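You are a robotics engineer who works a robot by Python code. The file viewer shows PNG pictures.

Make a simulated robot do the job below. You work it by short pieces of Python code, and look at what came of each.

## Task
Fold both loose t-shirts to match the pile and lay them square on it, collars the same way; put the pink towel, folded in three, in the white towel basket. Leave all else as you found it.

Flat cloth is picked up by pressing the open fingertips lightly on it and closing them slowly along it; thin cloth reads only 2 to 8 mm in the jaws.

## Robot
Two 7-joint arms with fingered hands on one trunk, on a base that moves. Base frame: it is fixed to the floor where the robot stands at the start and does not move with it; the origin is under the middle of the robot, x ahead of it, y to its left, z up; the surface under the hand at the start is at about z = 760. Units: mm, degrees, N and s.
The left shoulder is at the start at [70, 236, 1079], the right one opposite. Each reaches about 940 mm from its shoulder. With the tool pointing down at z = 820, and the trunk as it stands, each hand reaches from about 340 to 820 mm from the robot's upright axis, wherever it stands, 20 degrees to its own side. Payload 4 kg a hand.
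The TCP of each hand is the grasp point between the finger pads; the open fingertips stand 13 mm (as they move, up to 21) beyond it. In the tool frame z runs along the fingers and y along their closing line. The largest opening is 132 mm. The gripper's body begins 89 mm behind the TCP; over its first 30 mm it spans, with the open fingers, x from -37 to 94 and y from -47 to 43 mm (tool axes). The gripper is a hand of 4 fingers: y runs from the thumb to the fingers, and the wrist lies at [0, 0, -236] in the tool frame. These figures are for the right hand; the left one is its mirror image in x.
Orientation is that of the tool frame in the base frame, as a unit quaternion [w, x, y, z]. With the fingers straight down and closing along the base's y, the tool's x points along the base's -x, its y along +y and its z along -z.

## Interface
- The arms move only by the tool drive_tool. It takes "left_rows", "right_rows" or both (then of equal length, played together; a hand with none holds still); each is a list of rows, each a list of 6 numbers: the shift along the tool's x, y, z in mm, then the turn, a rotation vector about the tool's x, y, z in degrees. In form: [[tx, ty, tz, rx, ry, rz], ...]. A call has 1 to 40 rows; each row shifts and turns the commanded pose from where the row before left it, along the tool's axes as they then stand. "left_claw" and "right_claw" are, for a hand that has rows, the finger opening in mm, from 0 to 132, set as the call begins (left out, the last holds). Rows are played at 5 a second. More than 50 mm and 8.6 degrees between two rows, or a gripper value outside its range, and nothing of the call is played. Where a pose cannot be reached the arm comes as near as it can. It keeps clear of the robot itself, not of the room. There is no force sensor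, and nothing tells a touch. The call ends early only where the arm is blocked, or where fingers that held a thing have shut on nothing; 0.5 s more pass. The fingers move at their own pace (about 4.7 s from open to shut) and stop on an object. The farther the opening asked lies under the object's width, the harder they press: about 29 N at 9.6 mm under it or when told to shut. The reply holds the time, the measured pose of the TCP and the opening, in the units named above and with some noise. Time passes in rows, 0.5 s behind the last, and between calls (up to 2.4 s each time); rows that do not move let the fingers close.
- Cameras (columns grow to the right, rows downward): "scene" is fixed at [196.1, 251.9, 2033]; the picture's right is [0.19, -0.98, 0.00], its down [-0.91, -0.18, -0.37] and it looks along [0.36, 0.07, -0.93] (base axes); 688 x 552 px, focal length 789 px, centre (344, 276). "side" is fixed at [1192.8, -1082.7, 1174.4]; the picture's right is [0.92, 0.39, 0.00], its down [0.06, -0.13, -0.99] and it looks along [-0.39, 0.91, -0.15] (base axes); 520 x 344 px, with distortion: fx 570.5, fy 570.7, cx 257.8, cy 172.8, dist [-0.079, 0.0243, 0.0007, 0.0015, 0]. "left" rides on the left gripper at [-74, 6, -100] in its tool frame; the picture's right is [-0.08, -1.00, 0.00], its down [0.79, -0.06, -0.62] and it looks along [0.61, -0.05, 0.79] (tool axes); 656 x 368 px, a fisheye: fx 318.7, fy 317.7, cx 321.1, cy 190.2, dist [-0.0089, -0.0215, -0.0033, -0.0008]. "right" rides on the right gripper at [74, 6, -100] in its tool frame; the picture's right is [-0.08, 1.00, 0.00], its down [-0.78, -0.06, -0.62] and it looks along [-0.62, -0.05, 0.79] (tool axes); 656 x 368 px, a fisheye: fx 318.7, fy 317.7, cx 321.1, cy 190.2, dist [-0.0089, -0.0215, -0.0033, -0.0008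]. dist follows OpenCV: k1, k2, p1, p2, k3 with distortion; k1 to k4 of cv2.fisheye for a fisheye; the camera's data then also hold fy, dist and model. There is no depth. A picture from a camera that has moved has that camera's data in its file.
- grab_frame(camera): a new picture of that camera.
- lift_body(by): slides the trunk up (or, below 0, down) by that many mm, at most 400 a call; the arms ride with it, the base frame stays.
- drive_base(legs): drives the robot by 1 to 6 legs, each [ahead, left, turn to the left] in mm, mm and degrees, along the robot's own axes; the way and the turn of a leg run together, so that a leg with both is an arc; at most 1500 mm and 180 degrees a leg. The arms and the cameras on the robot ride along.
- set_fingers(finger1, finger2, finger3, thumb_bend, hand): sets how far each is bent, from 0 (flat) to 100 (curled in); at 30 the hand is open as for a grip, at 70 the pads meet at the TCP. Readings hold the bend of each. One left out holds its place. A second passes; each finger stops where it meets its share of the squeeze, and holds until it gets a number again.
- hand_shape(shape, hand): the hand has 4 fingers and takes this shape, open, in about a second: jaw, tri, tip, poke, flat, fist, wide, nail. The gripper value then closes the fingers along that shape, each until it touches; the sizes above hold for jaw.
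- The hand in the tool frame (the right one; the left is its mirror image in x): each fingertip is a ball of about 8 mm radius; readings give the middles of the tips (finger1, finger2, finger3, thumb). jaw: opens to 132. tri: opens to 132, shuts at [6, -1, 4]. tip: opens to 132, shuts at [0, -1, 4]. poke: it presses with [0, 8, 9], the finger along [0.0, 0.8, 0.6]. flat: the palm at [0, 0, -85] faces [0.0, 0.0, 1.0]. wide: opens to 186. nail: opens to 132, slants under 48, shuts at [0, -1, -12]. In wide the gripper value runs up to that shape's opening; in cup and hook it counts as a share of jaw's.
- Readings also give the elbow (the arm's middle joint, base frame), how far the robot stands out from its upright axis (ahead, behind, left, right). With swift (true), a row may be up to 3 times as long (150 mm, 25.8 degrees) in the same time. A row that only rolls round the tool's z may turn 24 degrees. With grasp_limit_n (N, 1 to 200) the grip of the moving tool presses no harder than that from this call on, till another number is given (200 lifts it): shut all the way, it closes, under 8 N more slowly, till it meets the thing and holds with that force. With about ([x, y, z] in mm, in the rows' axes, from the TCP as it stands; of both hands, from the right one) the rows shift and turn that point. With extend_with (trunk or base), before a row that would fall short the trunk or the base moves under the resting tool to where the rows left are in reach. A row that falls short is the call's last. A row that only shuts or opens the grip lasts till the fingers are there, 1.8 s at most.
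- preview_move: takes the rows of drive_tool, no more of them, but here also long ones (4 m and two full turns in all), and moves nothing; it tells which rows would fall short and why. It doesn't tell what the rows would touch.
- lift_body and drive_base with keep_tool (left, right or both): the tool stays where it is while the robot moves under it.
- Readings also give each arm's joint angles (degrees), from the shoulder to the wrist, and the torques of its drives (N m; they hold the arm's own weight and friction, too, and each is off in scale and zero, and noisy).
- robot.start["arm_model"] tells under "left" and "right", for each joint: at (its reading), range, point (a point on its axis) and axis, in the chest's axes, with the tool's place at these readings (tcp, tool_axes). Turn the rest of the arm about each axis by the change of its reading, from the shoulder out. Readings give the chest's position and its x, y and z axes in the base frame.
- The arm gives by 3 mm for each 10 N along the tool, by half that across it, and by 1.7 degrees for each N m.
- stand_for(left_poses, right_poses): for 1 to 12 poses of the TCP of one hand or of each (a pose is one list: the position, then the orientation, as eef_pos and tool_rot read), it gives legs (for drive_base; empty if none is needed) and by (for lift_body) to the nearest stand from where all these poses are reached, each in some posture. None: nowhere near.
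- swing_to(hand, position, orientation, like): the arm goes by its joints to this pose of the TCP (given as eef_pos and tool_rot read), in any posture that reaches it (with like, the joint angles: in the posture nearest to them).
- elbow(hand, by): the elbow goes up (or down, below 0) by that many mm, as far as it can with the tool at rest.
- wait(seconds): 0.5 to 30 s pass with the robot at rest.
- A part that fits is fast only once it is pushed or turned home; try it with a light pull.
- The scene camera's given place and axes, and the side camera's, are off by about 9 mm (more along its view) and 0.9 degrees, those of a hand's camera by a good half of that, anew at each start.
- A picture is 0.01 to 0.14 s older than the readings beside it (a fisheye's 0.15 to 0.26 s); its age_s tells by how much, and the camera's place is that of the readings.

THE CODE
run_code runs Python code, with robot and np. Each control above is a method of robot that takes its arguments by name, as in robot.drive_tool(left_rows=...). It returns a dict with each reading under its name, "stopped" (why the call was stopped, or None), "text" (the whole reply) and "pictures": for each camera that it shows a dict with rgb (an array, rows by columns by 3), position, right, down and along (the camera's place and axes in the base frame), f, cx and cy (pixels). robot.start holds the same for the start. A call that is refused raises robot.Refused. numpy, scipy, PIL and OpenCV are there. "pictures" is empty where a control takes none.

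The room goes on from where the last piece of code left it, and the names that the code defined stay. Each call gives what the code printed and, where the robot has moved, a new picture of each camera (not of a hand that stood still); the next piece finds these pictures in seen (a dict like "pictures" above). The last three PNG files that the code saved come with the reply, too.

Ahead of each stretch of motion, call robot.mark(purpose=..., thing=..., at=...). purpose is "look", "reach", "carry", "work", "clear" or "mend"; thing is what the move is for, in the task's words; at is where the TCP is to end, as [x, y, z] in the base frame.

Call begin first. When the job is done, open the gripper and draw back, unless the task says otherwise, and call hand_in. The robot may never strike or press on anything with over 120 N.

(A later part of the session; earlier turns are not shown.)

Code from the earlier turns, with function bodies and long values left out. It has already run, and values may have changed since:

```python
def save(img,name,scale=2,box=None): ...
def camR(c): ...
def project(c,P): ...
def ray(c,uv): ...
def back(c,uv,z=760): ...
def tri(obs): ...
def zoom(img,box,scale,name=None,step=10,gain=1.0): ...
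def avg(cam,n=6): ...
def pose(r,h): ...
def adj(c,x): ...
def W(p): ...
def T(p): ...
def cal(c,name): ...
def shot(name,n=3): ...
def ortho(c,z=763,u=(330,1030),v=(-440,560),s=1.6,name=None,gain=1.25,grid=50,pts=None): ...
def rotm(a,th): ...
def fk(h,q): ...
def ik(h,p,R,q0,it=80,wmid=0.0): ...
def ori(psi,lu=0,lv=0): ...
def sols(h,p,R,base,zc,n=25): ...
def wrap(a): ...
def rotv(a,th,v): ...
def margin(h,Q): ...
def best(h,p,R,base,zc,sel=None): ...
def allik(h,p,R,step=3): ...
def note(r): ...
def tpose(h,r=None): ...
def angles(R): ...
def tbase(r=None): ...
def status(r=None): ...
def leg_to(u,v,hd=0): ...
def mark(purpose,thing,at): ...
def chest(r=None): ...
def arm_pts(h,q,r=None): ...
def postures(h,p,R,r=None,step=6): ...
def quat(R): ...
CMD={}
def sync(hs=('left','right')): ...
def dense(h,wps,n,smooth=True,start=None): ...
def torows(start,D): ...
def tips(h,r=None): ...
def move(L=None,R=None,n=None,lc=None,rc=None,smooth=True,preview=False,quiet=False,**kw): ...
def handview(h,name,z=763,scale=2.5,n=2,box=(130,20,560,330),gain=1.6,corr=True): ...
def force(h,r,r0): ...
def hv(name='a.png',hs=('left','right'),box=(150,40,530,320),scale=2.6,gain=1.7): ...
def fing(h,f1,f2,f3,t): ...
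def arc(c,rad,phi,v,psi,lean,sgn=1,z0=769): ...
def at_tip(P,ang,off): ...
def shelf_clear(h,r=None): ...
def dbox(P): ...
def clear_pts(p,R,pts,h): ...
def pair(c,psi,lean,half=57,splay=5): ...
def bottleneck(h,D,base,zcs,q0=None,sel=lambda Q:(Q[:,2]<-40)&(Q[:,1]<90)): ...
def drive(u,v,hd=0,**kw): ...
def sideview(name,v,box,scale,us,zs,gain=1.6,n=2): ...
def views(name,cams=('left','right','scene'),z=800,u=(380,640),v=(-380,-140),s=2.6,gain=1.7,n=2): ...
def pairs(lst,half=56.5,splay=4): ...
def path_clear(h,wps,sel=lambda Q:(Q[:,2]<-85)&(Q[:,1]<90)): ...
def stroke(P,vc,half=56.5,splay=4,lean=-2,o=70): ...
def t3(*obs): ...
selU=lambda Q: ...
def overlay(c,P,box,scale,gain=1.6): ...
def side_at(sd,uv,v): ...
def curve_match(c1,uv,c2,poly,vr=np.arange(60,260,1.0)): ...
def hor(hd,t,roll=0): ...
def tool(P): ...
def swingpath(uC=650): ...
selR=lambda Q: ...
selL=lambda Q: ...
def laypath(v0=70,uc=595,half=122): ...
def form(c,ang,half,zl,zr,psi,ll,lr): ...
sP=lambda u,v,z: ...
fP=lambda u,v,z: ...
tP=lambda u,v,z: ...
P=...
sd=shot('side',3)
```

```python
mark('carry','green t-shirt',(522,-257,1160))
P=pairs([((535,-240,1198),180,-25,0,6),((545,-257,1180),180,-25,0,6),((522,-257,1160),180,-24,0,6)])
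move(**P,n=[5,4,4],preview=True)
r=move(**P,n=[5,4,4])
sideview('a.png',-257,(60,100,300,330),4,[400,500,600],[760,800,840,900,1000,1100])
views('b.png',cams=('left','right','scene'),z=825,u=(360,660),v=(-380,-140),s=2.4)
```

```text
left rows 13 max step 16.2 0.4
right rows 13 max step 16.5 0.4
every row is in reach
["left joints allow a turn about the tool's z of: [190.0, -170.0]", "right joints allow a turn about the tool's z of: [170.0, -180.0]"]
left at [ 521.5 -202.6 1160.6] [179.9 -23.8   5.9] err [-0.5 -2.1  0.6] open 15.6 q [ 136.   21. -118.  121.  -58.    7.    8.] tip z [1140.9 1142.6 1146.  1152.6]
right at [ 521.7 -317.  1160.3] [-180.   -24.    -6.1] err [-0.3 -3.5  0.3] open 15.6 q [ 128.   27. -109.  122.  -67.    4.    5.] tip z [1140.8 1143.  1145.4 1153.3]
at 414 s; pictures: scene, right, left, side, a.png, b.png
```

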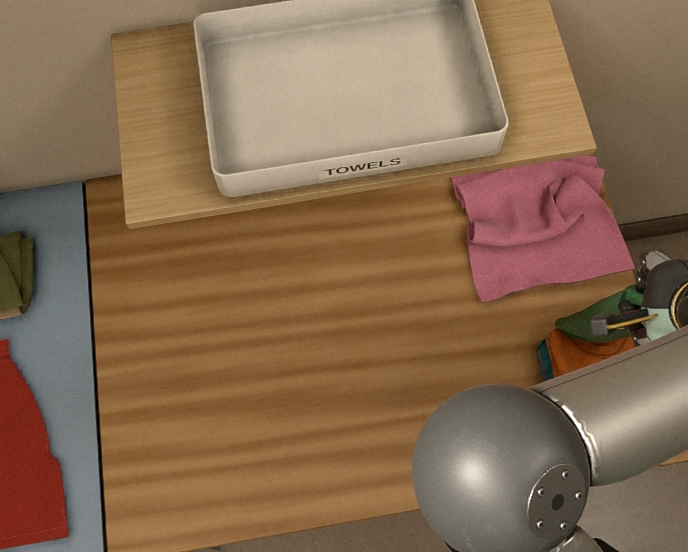

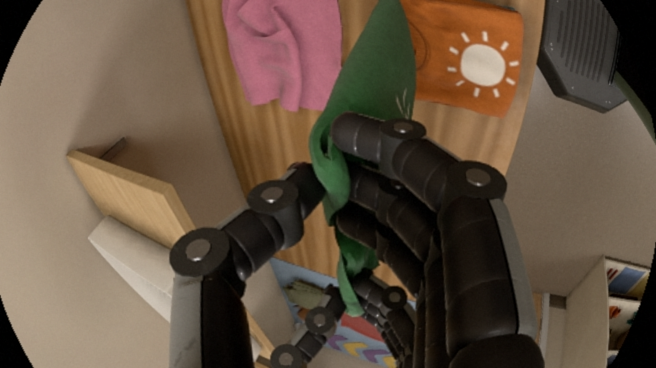

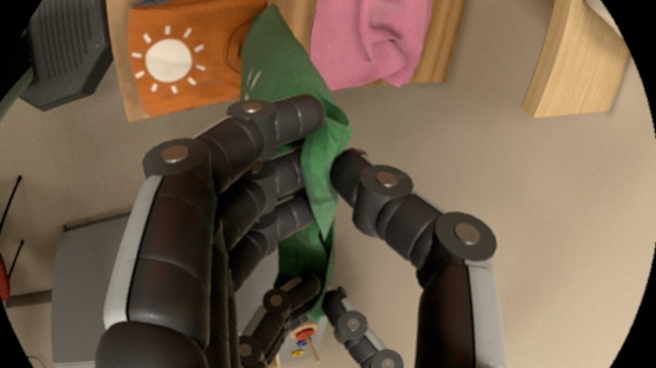

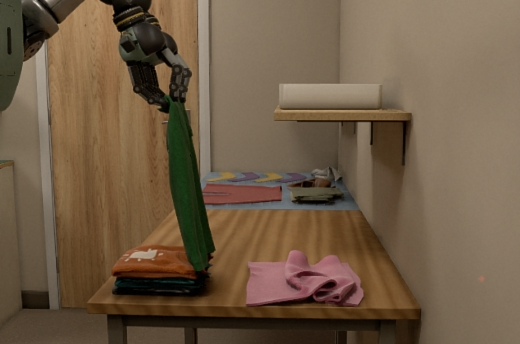

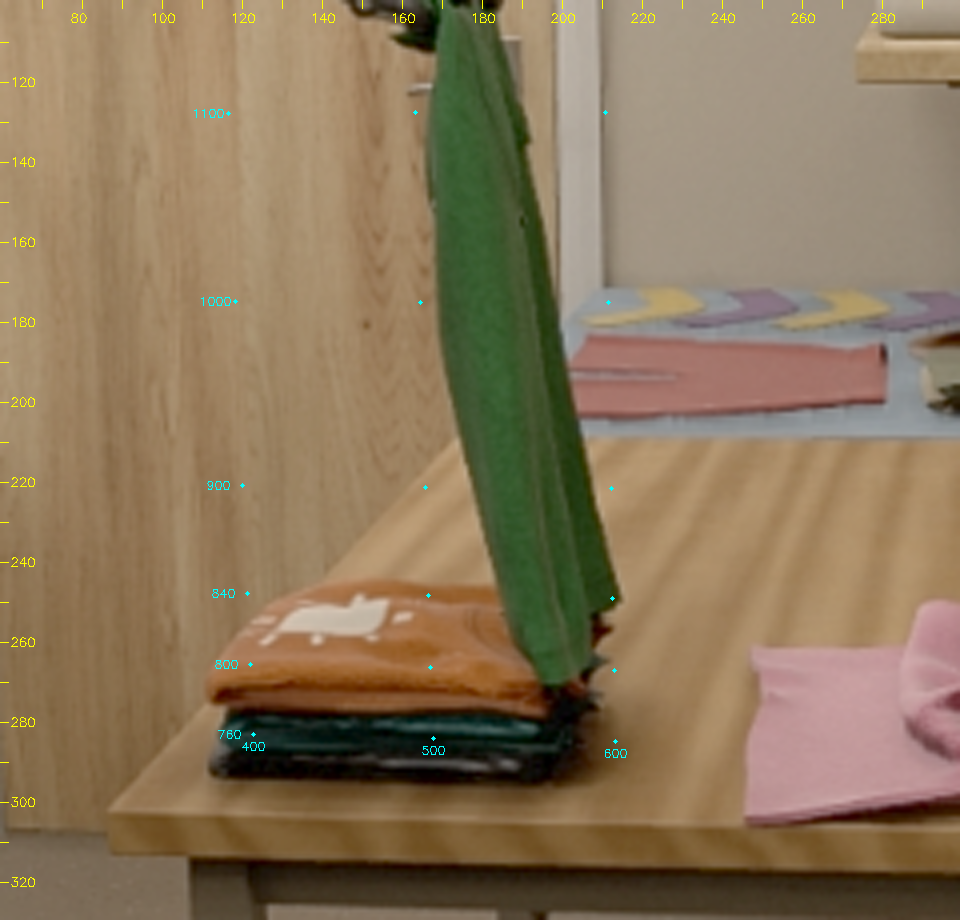

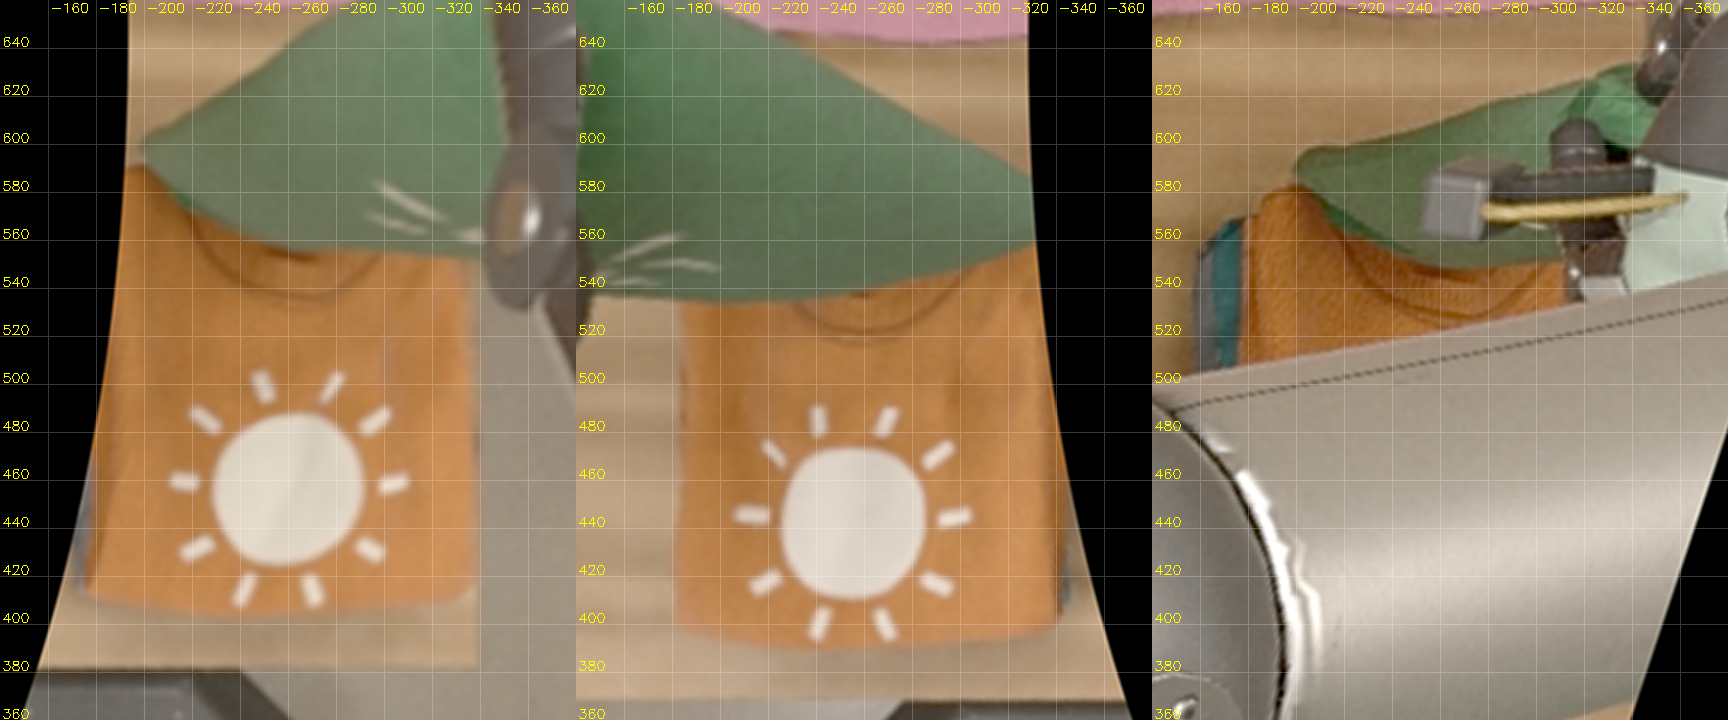

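```python
mark('work','green t-shirt',(385,-254,1036))
P=pairs([((455,-254,1136),180,-22,0,6),((404,-253,1086),180,-18,0,6),((382,-253,1036),180,-12,0,6)])
move(**P,n=[5,5,4],preview=True)
r=move(**P,n=[5,5,4])
sideview('a.png',-257,(40,100,280,330),4,[400,500,600],[760,800,840,900,1000,1100])
views('b.png',cams=('left','right','scene'),z=830,u=(360,660),v=(-380,-140),s=2.4)
```

```text
left rows 14 max step 15.0 1.8
right rows 14 max step 15.0 1.8
every row is in reach
["left joints allow a turn about the tool's z of: [200.0, -150.0]", "right joints allow a turn about the tool's z of: [150.0, -190.0]"]
left at [ 382.4 -198.4 1035.5] [179.9 -11.9   5.8] err [ 0.4 -1.9 -0.5] open 15.6 q [ 125.   18. -120.  138.  -54.   -3.   25.] tip z [1017.3 1019.2 1022.6 1025.3]
right at [ 382.1 -312.9 1035.8] [-179.8  -12.    -6.2] err [ 0.1 -3.4 -0.2] open 15.4 q [ 117.   23. -112.  139.  -64.   -5.   23.] tip z [1018.  1020.5 1022.6 1026.6]
at 418 s; pictures: scene, right, left, side, a.png, b.png
```

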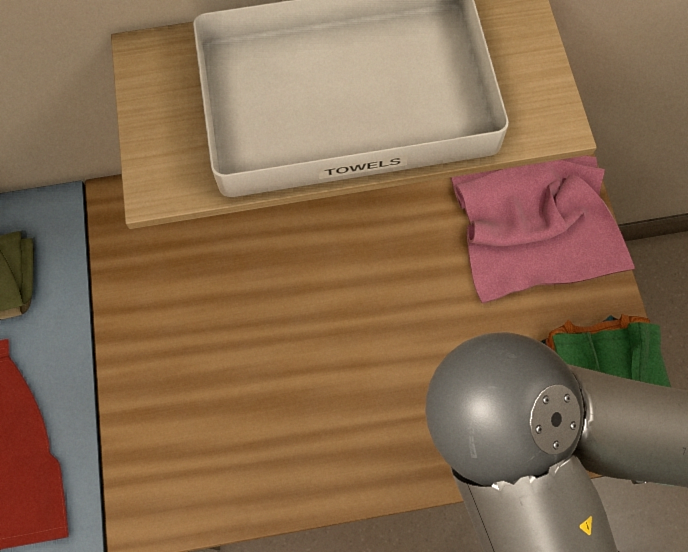

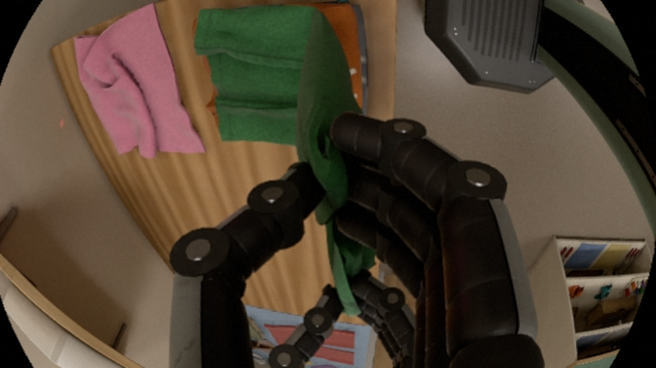

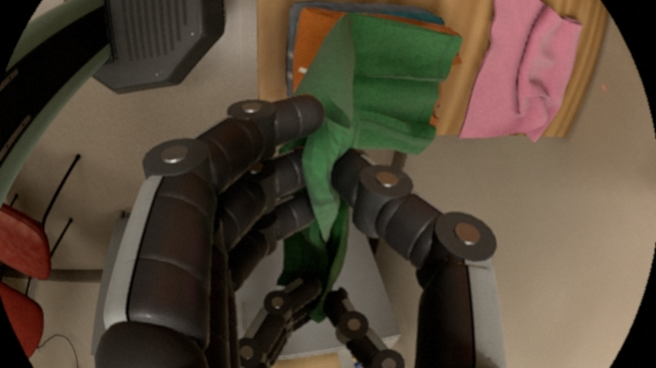

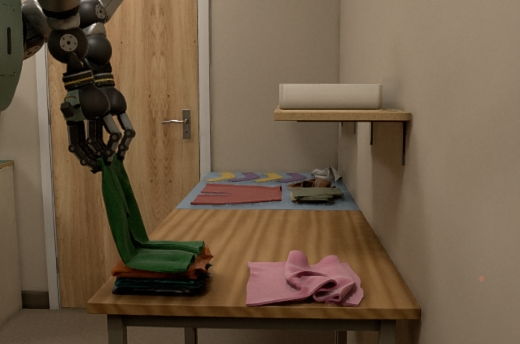

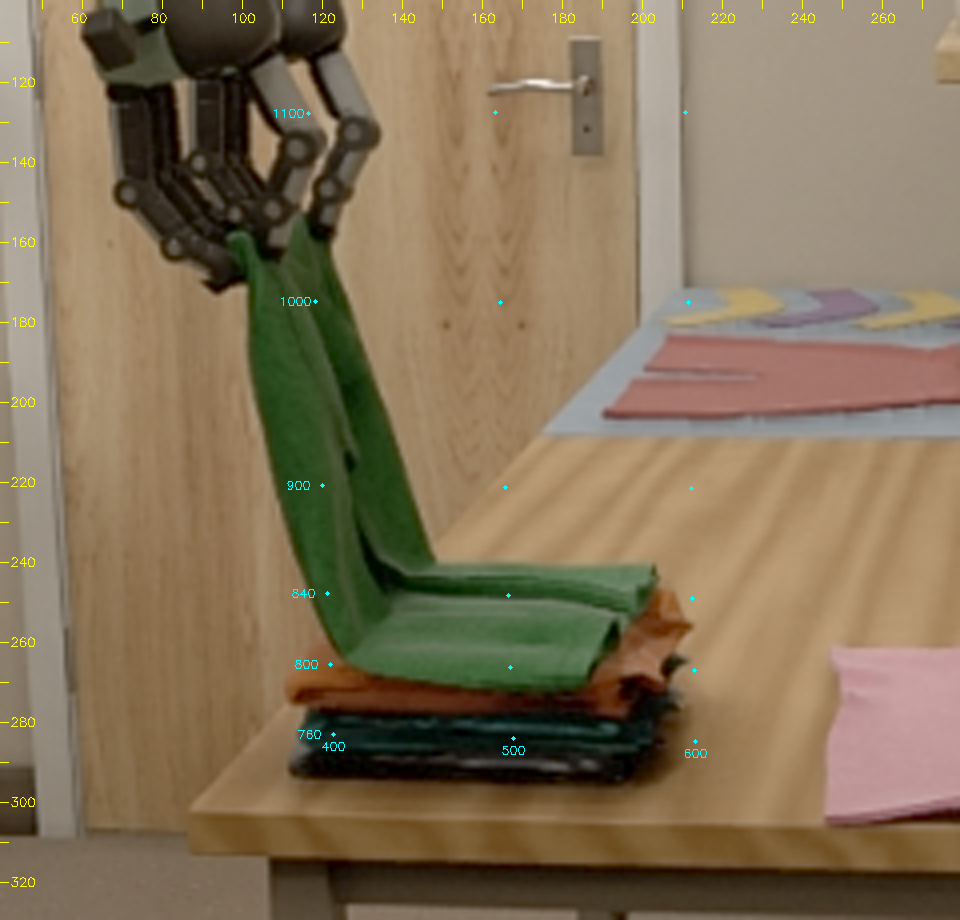

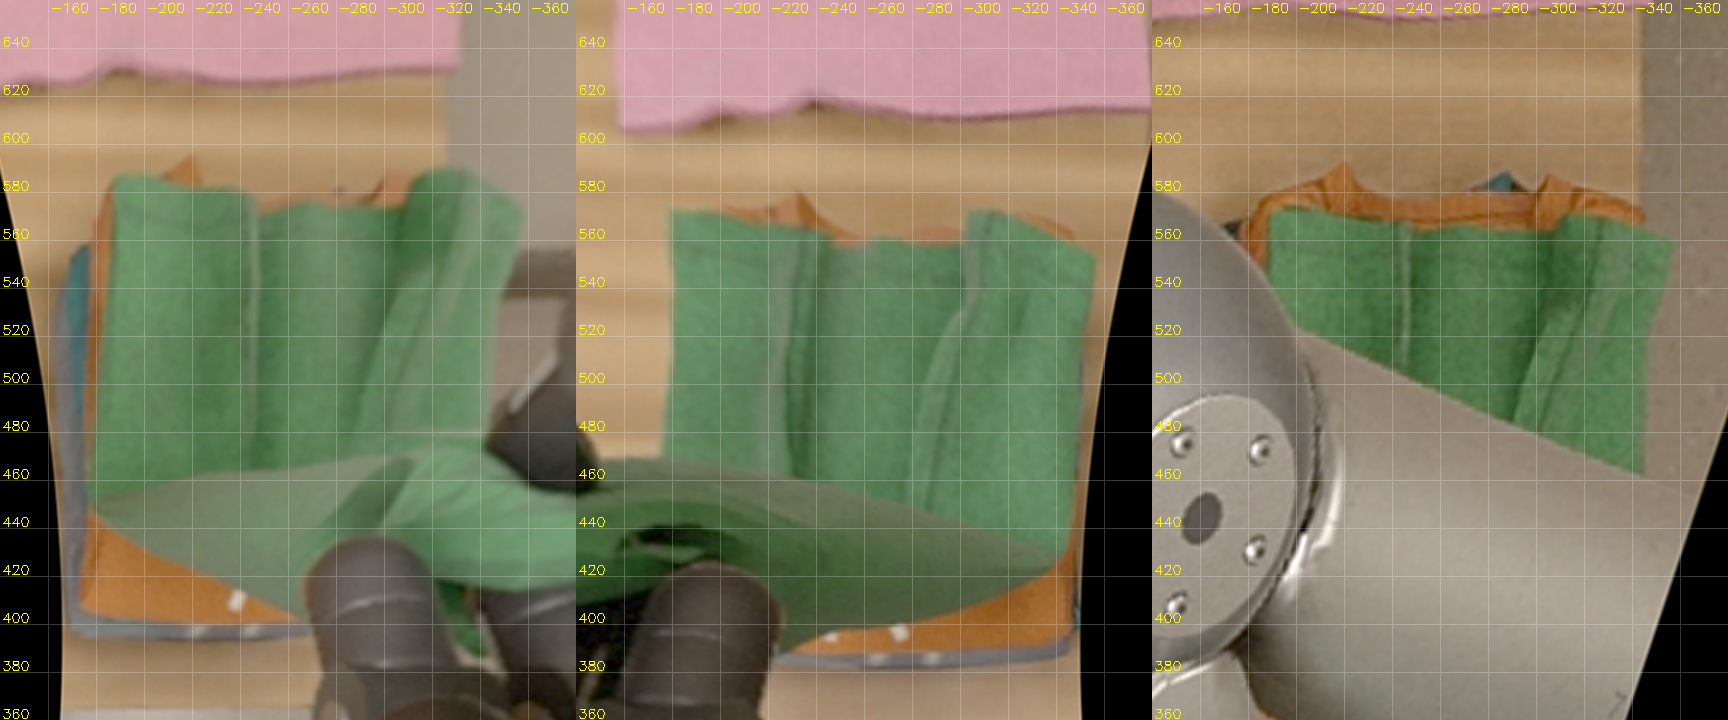

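```python
mark('work','green t-shirt',(545,-256,885))
W_=[((381,-253,995),180,-8,0,6)]
for ph,rr,ln,sp in [(80,153,0,6.5),(60,153,9,7),(40,152,17,7.5),(25,152,23,8)]:
    W_.append(((402+rr*np.cos(np.radians(ph)),-255,839+rr*np.sin(np.radians(ph))),180,ln,0,sp))
P=pairs(W_)
print([np.round(w[0]) for w in W_])
move(**P,n=[4,4,4,4,4],preview=True)
r=move(**P,n=[4,4,4,4,4])
sideview('a.png',-257,(40,100,280,330),4,[400,500,600],[760,800,840,900,1000,1100])
views('b.png',cams=('left','right','scene'),z=850,u=(360,660),v=(-380,-140),s=2.4)
```

```text
[array([ 381, -253,  995]), array([ 429., -255.,  990.]), array([ 478., -255.,  972.]), array([ 518., -255.,  937.]), array([ 540., -255.,  903.])]
left rows 20 max step 15.6 2.3
right rows 20 max step 15.6 2.3
every row is in reach
["left joints allow a turn about the tool's z of: [160.0, -220.0]", "right joints allow a turn about the tool's z of: [220.0, -160.0]"]
left at [ 540.4 -200.5  903. ] [179.8  22.8   7.6] err [ 0.7 -2.  -0.2] open 15.4 q [  96.    3. -131.   62.  -59.   46.  -28.] tip z [890.4 893.3 897.  887.3]
right at [ 540.2 -313.5  903.2] [-179.7   22.8   -8.2] err [ 0.4 -2.  -0. ] open 15.2 q [  95.    5. -130.   63.  -60.   46.  -30.] tip z [891.1 893.8 896.9 888.2]
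at 422 s; pictures: scene, right, left, side, a.png, b.png
```

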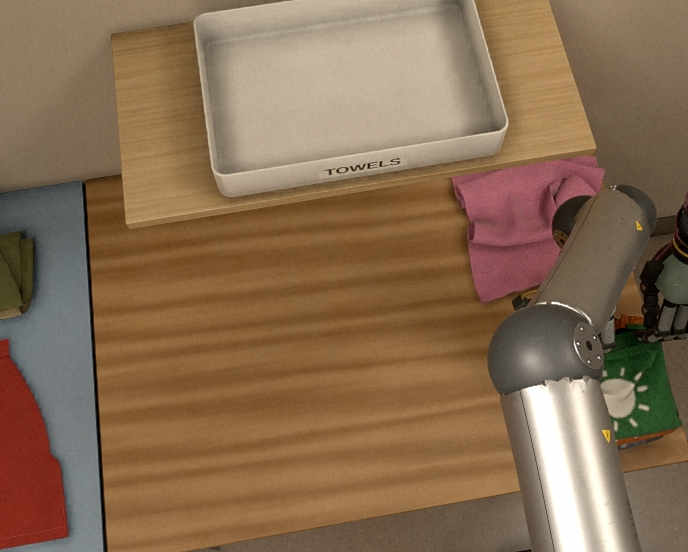

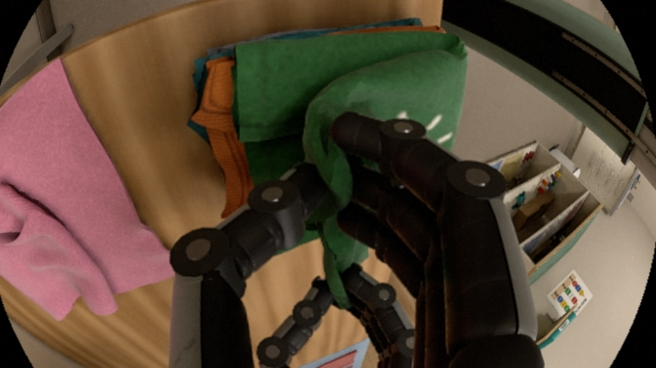

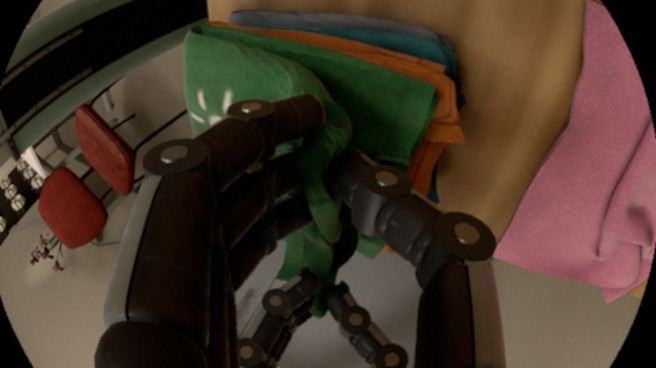

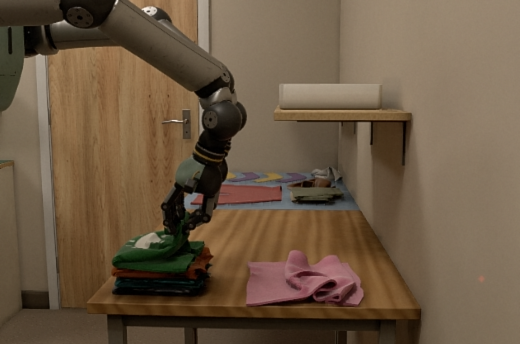

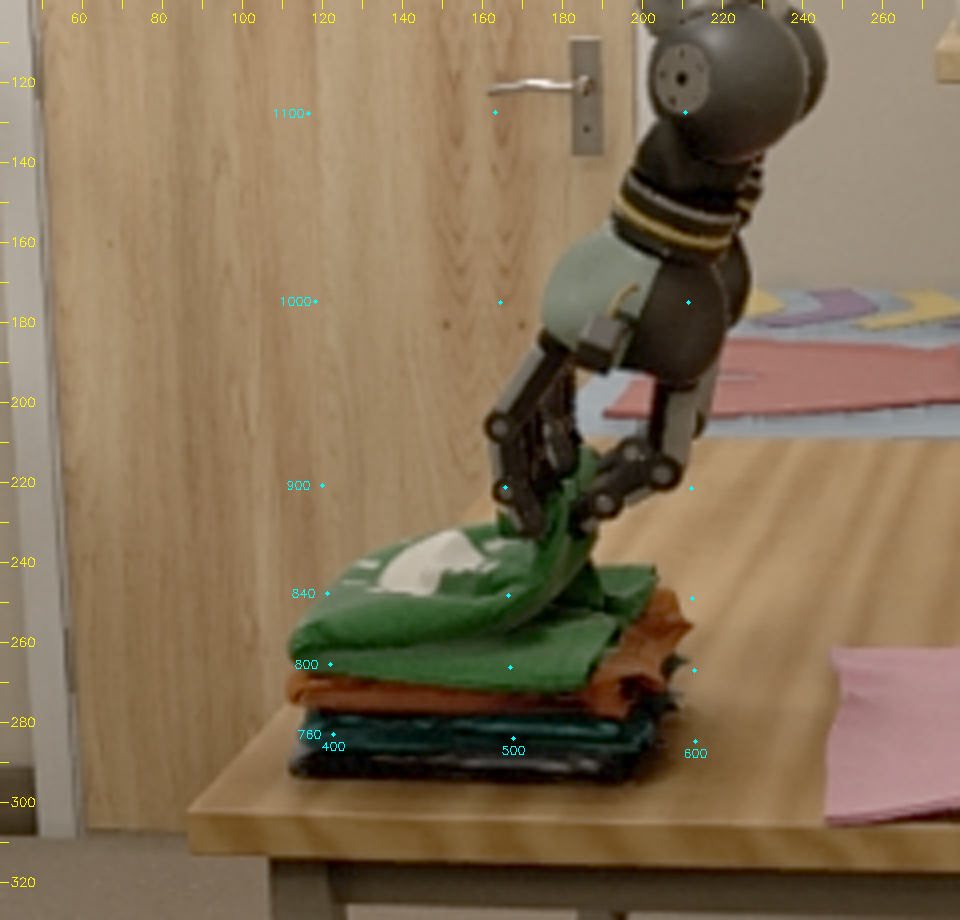

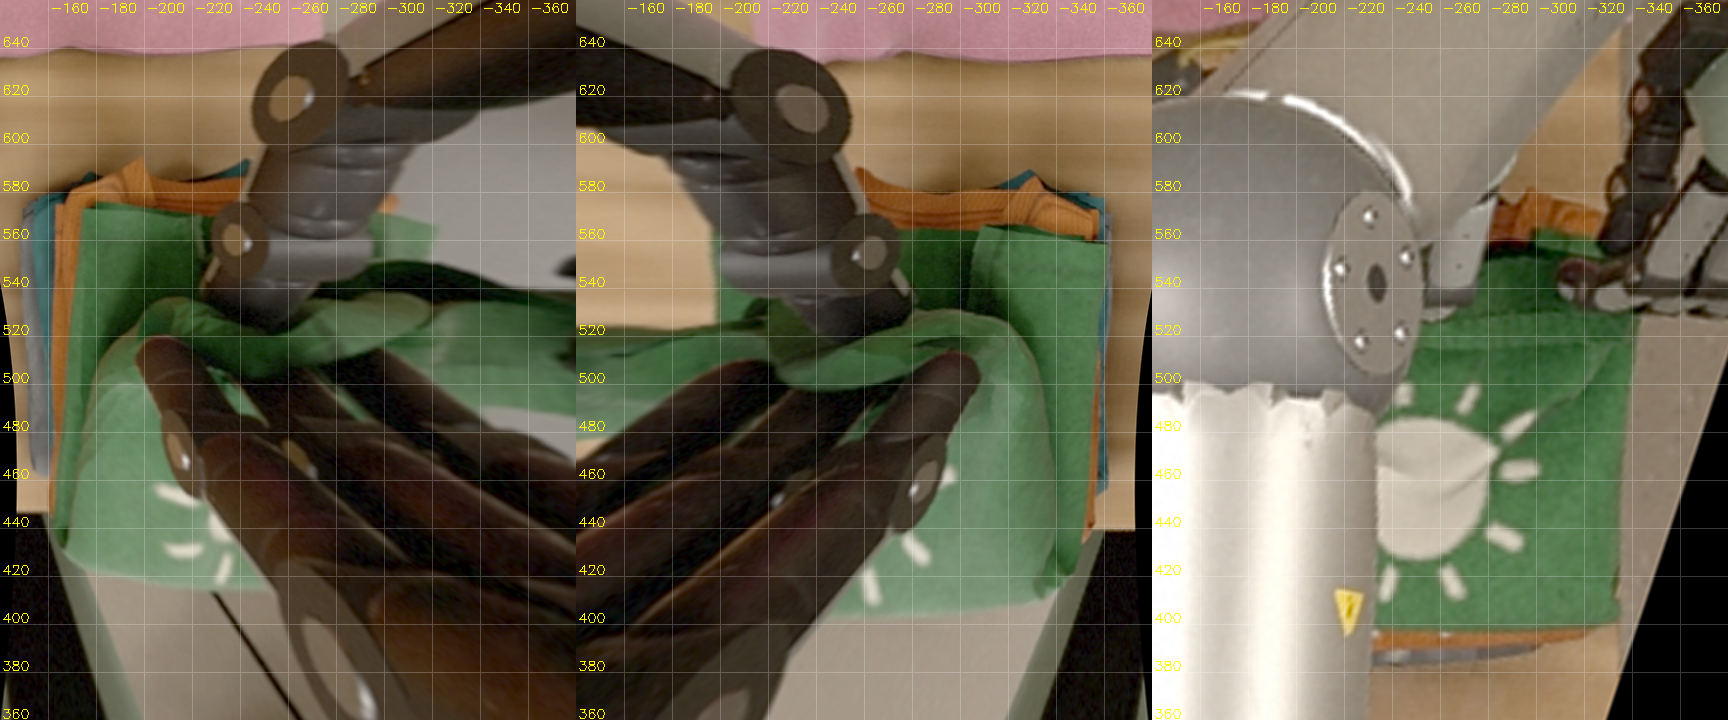

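```python
mark('work','green t-shirt',(557,-256,868))
P=pairs([((552,-256,884),180,25,0,8),((557,-256,868),180,26,0,8)])
r=move(**P,n=[3,3])
sideview('a.png',-257,(90,180,250,310),6,[400,500,600],[760,800,840,880,920])
views('b.png',cams=('left','right','scene'),z=850,u=(360,660),v=(-380,-140),s=2.4)
```

```text
["left joints allow a turn about the tool's z of: [140.0, -10.0]", "right joints allow a turn about the tool's z of: [40.0, -140.0]"]
left at [ 556.9 -200.8  868.1] [179.9  25.9   7.7] err [-0.1 -1.3  0.1] open 15.4 q [  89.   -6. -142.   44.  -56.   60.  -32.] tip z [856.2 859.1 862.7 852. ]
right at [ 557.3 -315.   868.1] [-180.    25.8   -8.3] err [ 0.3 -2.5  0.1] open 15.2 q [  89.   -4. -140.   46.  -58.   58.  -35.] tip z [856.6 859.3 862.4 852.7]
at 425 s; pictures: scene, right, left, side, a.png, b.png
```

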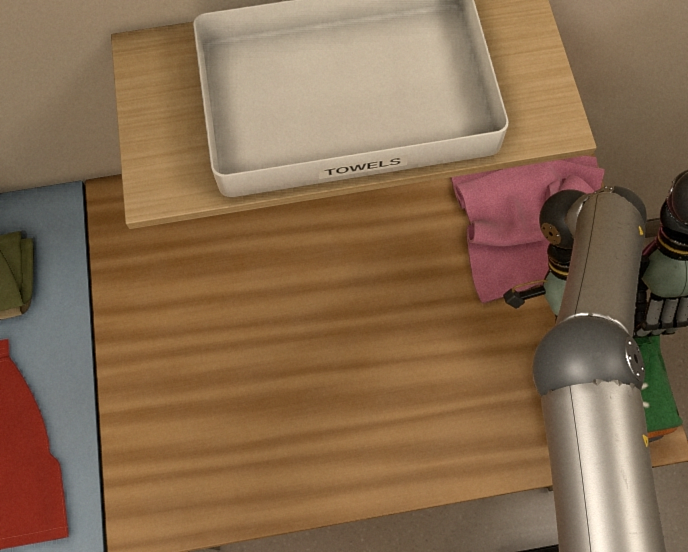

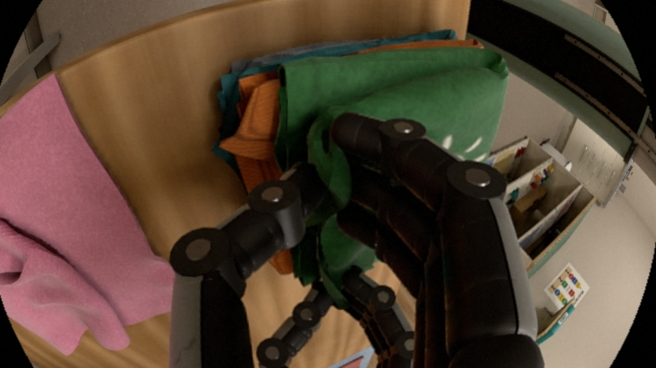

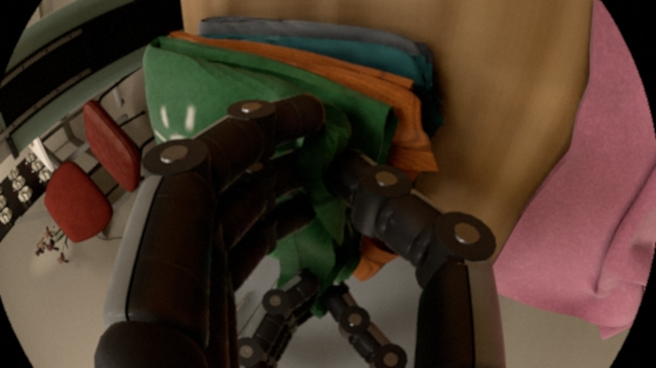

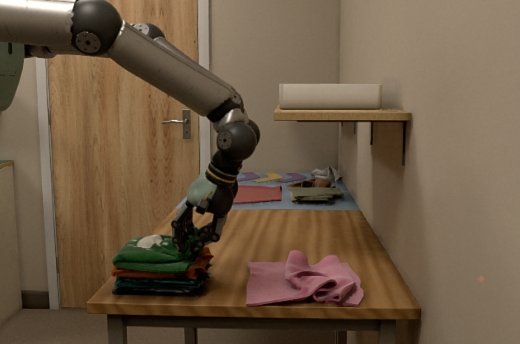

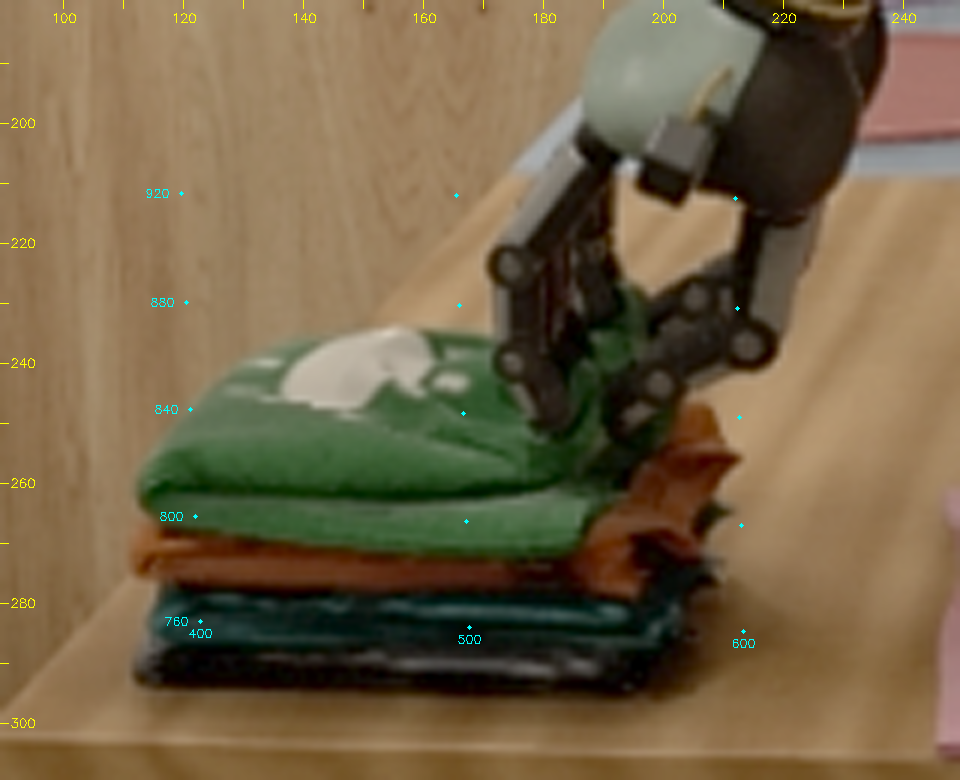

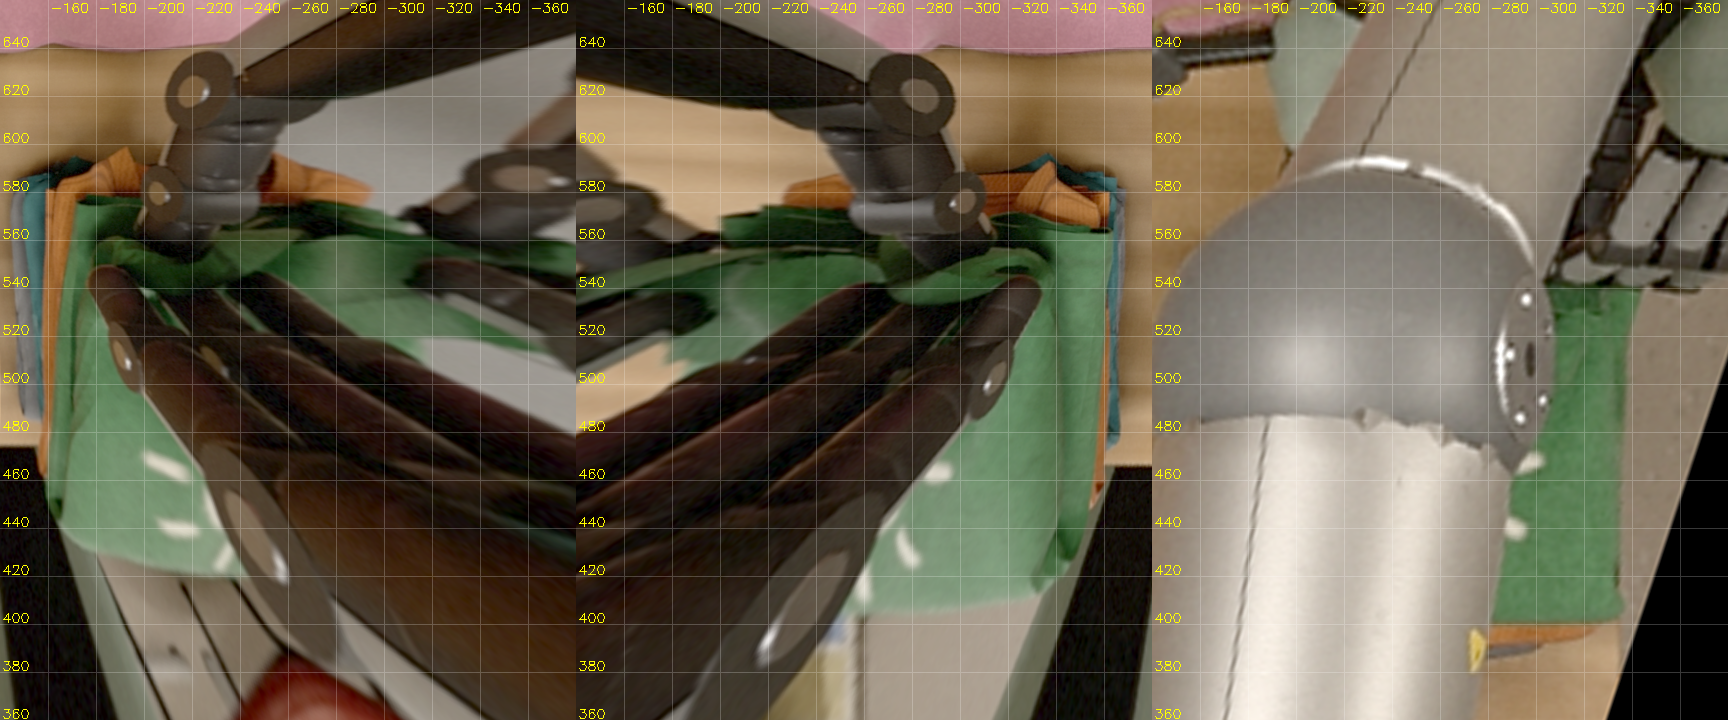

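```python
mark('clear','green t-shirt',(556,-256,895))
P=pairs([((558,-256,869),180,22,0,7.5),((560,-256,876),180,12,0,6),((552,-256,897),180,-2,0,4)])
r=move(**P,n=[4,4,4],lc=70,rc=70)
sideview('a.png',-257,(90,180,250,310),6,[400,500,600],[760,800,840,880,920])
views('b.png',cams=('left','right','scene'),z=855,u=(360,660),v=(-380,-140),s=2.4)
```

```text
["left joints allow a turn about the tool's z of: [170.0, -200.0]", "right joints allow a turn about the tool's z of: [200.0, -170.0]"]
left at [ 551.1 -201.7  897.6] [179.7  -2.    3.8] err [-0.9 -2.2  0.6] open 69.9 q [  97.   14. -121.   88.  -57.    6.  -15.] tip z [880.2 882.3 884.8 886.5]
right at [ 551.2 -314.9  896.7] [180.   -2.   -4.2] err [-0.8 -2.4 -0.3] open 69.0 q [  97.   16. -121.   89.  -56.    6.  -16.] tip z [880.5 882.1 884.1 887.2]
at 428 s; pictures: scene, right, left, side, a.png, b.png
```

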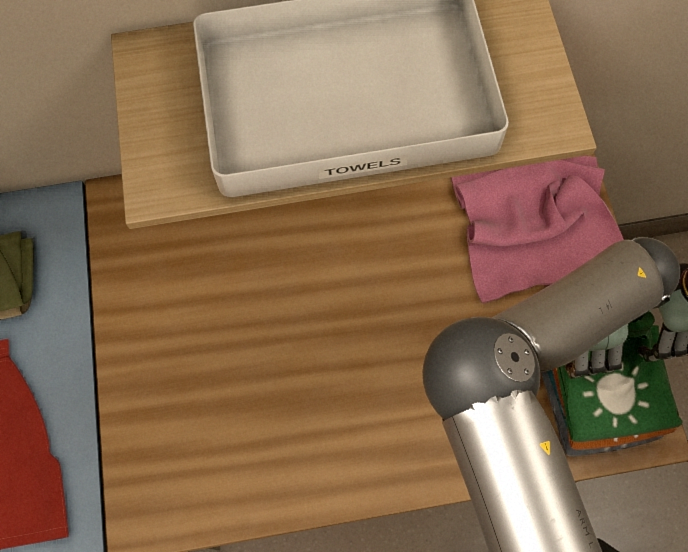

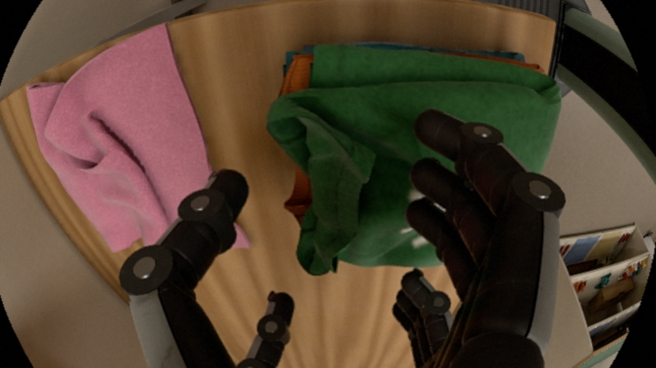

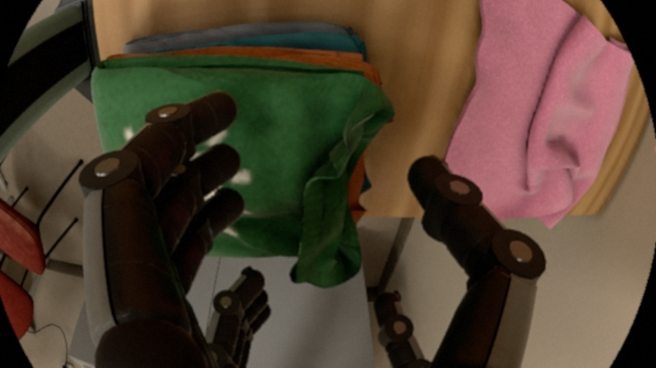

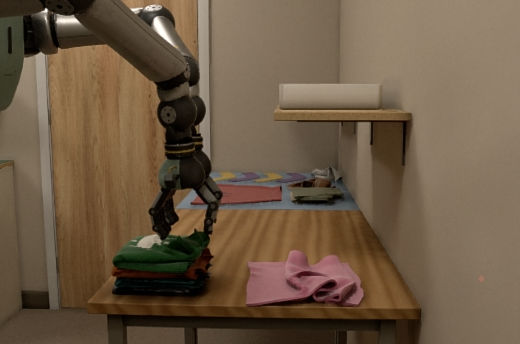

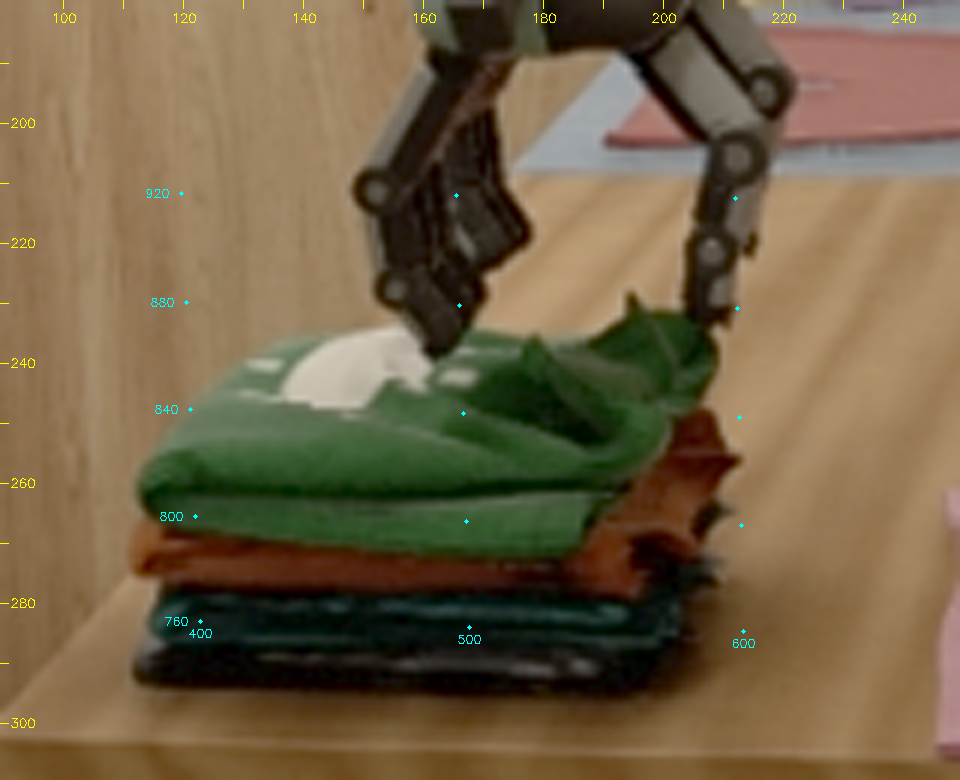

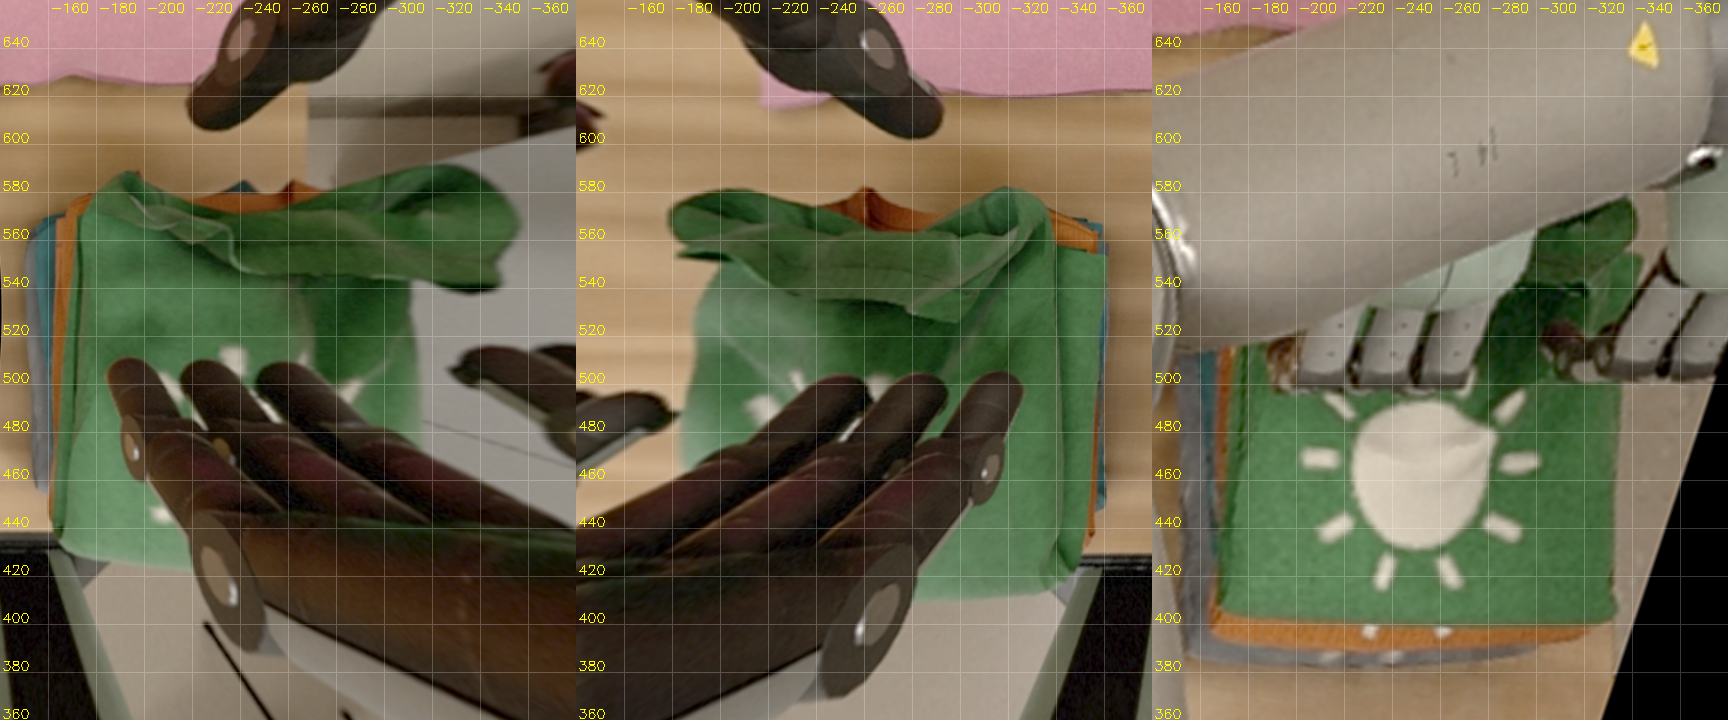

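```python
mark('work','green t-shirt',(655,-256,860))
S=stroke([(514,872),(530,864),(560,861),(585,857),(606,851),(618,848)],-254)
move(**S,n=[2,2,3,3,3,2],preview=True)
r=move(**S,n=[2,2,3,3,3,2])
sideview('a.png',-257,(90,180,250,310),6,[400,500,600],[760,800,840,880,920])
views('b.png',cams=('left','right','scene'),z=855,u=(360,660),v=(-380,-140),s=2.4)
```

```text
left rows 15 max step 11.1 0.0
right rows 15 max step 11.0 0.0
every row is in reach
["left joints allow a turn about the tool's z of: [150.0, -360.0]", "right joints allow a turn about the tool's z of: [240.0, -150.0]"]
left at [ 661.  -198.7  854.9] [179.8  -2.    3.8] err [ 0.2 -1.6  0.4] open 69.9 q [  88.    0. -125.   49.  -56.   21.  -34.] tip z [837.5 839.6 842.1 843.8]
right at [ 660.  -313.   855.4] [180.   -2.2  -4.3] err [-0.8 -2.1  0.9] open 69.0 q [  89.    2. -127.   52.  -54.   21.  -32.] tip z [839.  840.7 842.7 846.1]
at 432 s; pictures: scene, right, left, side, a.png, b.png
```

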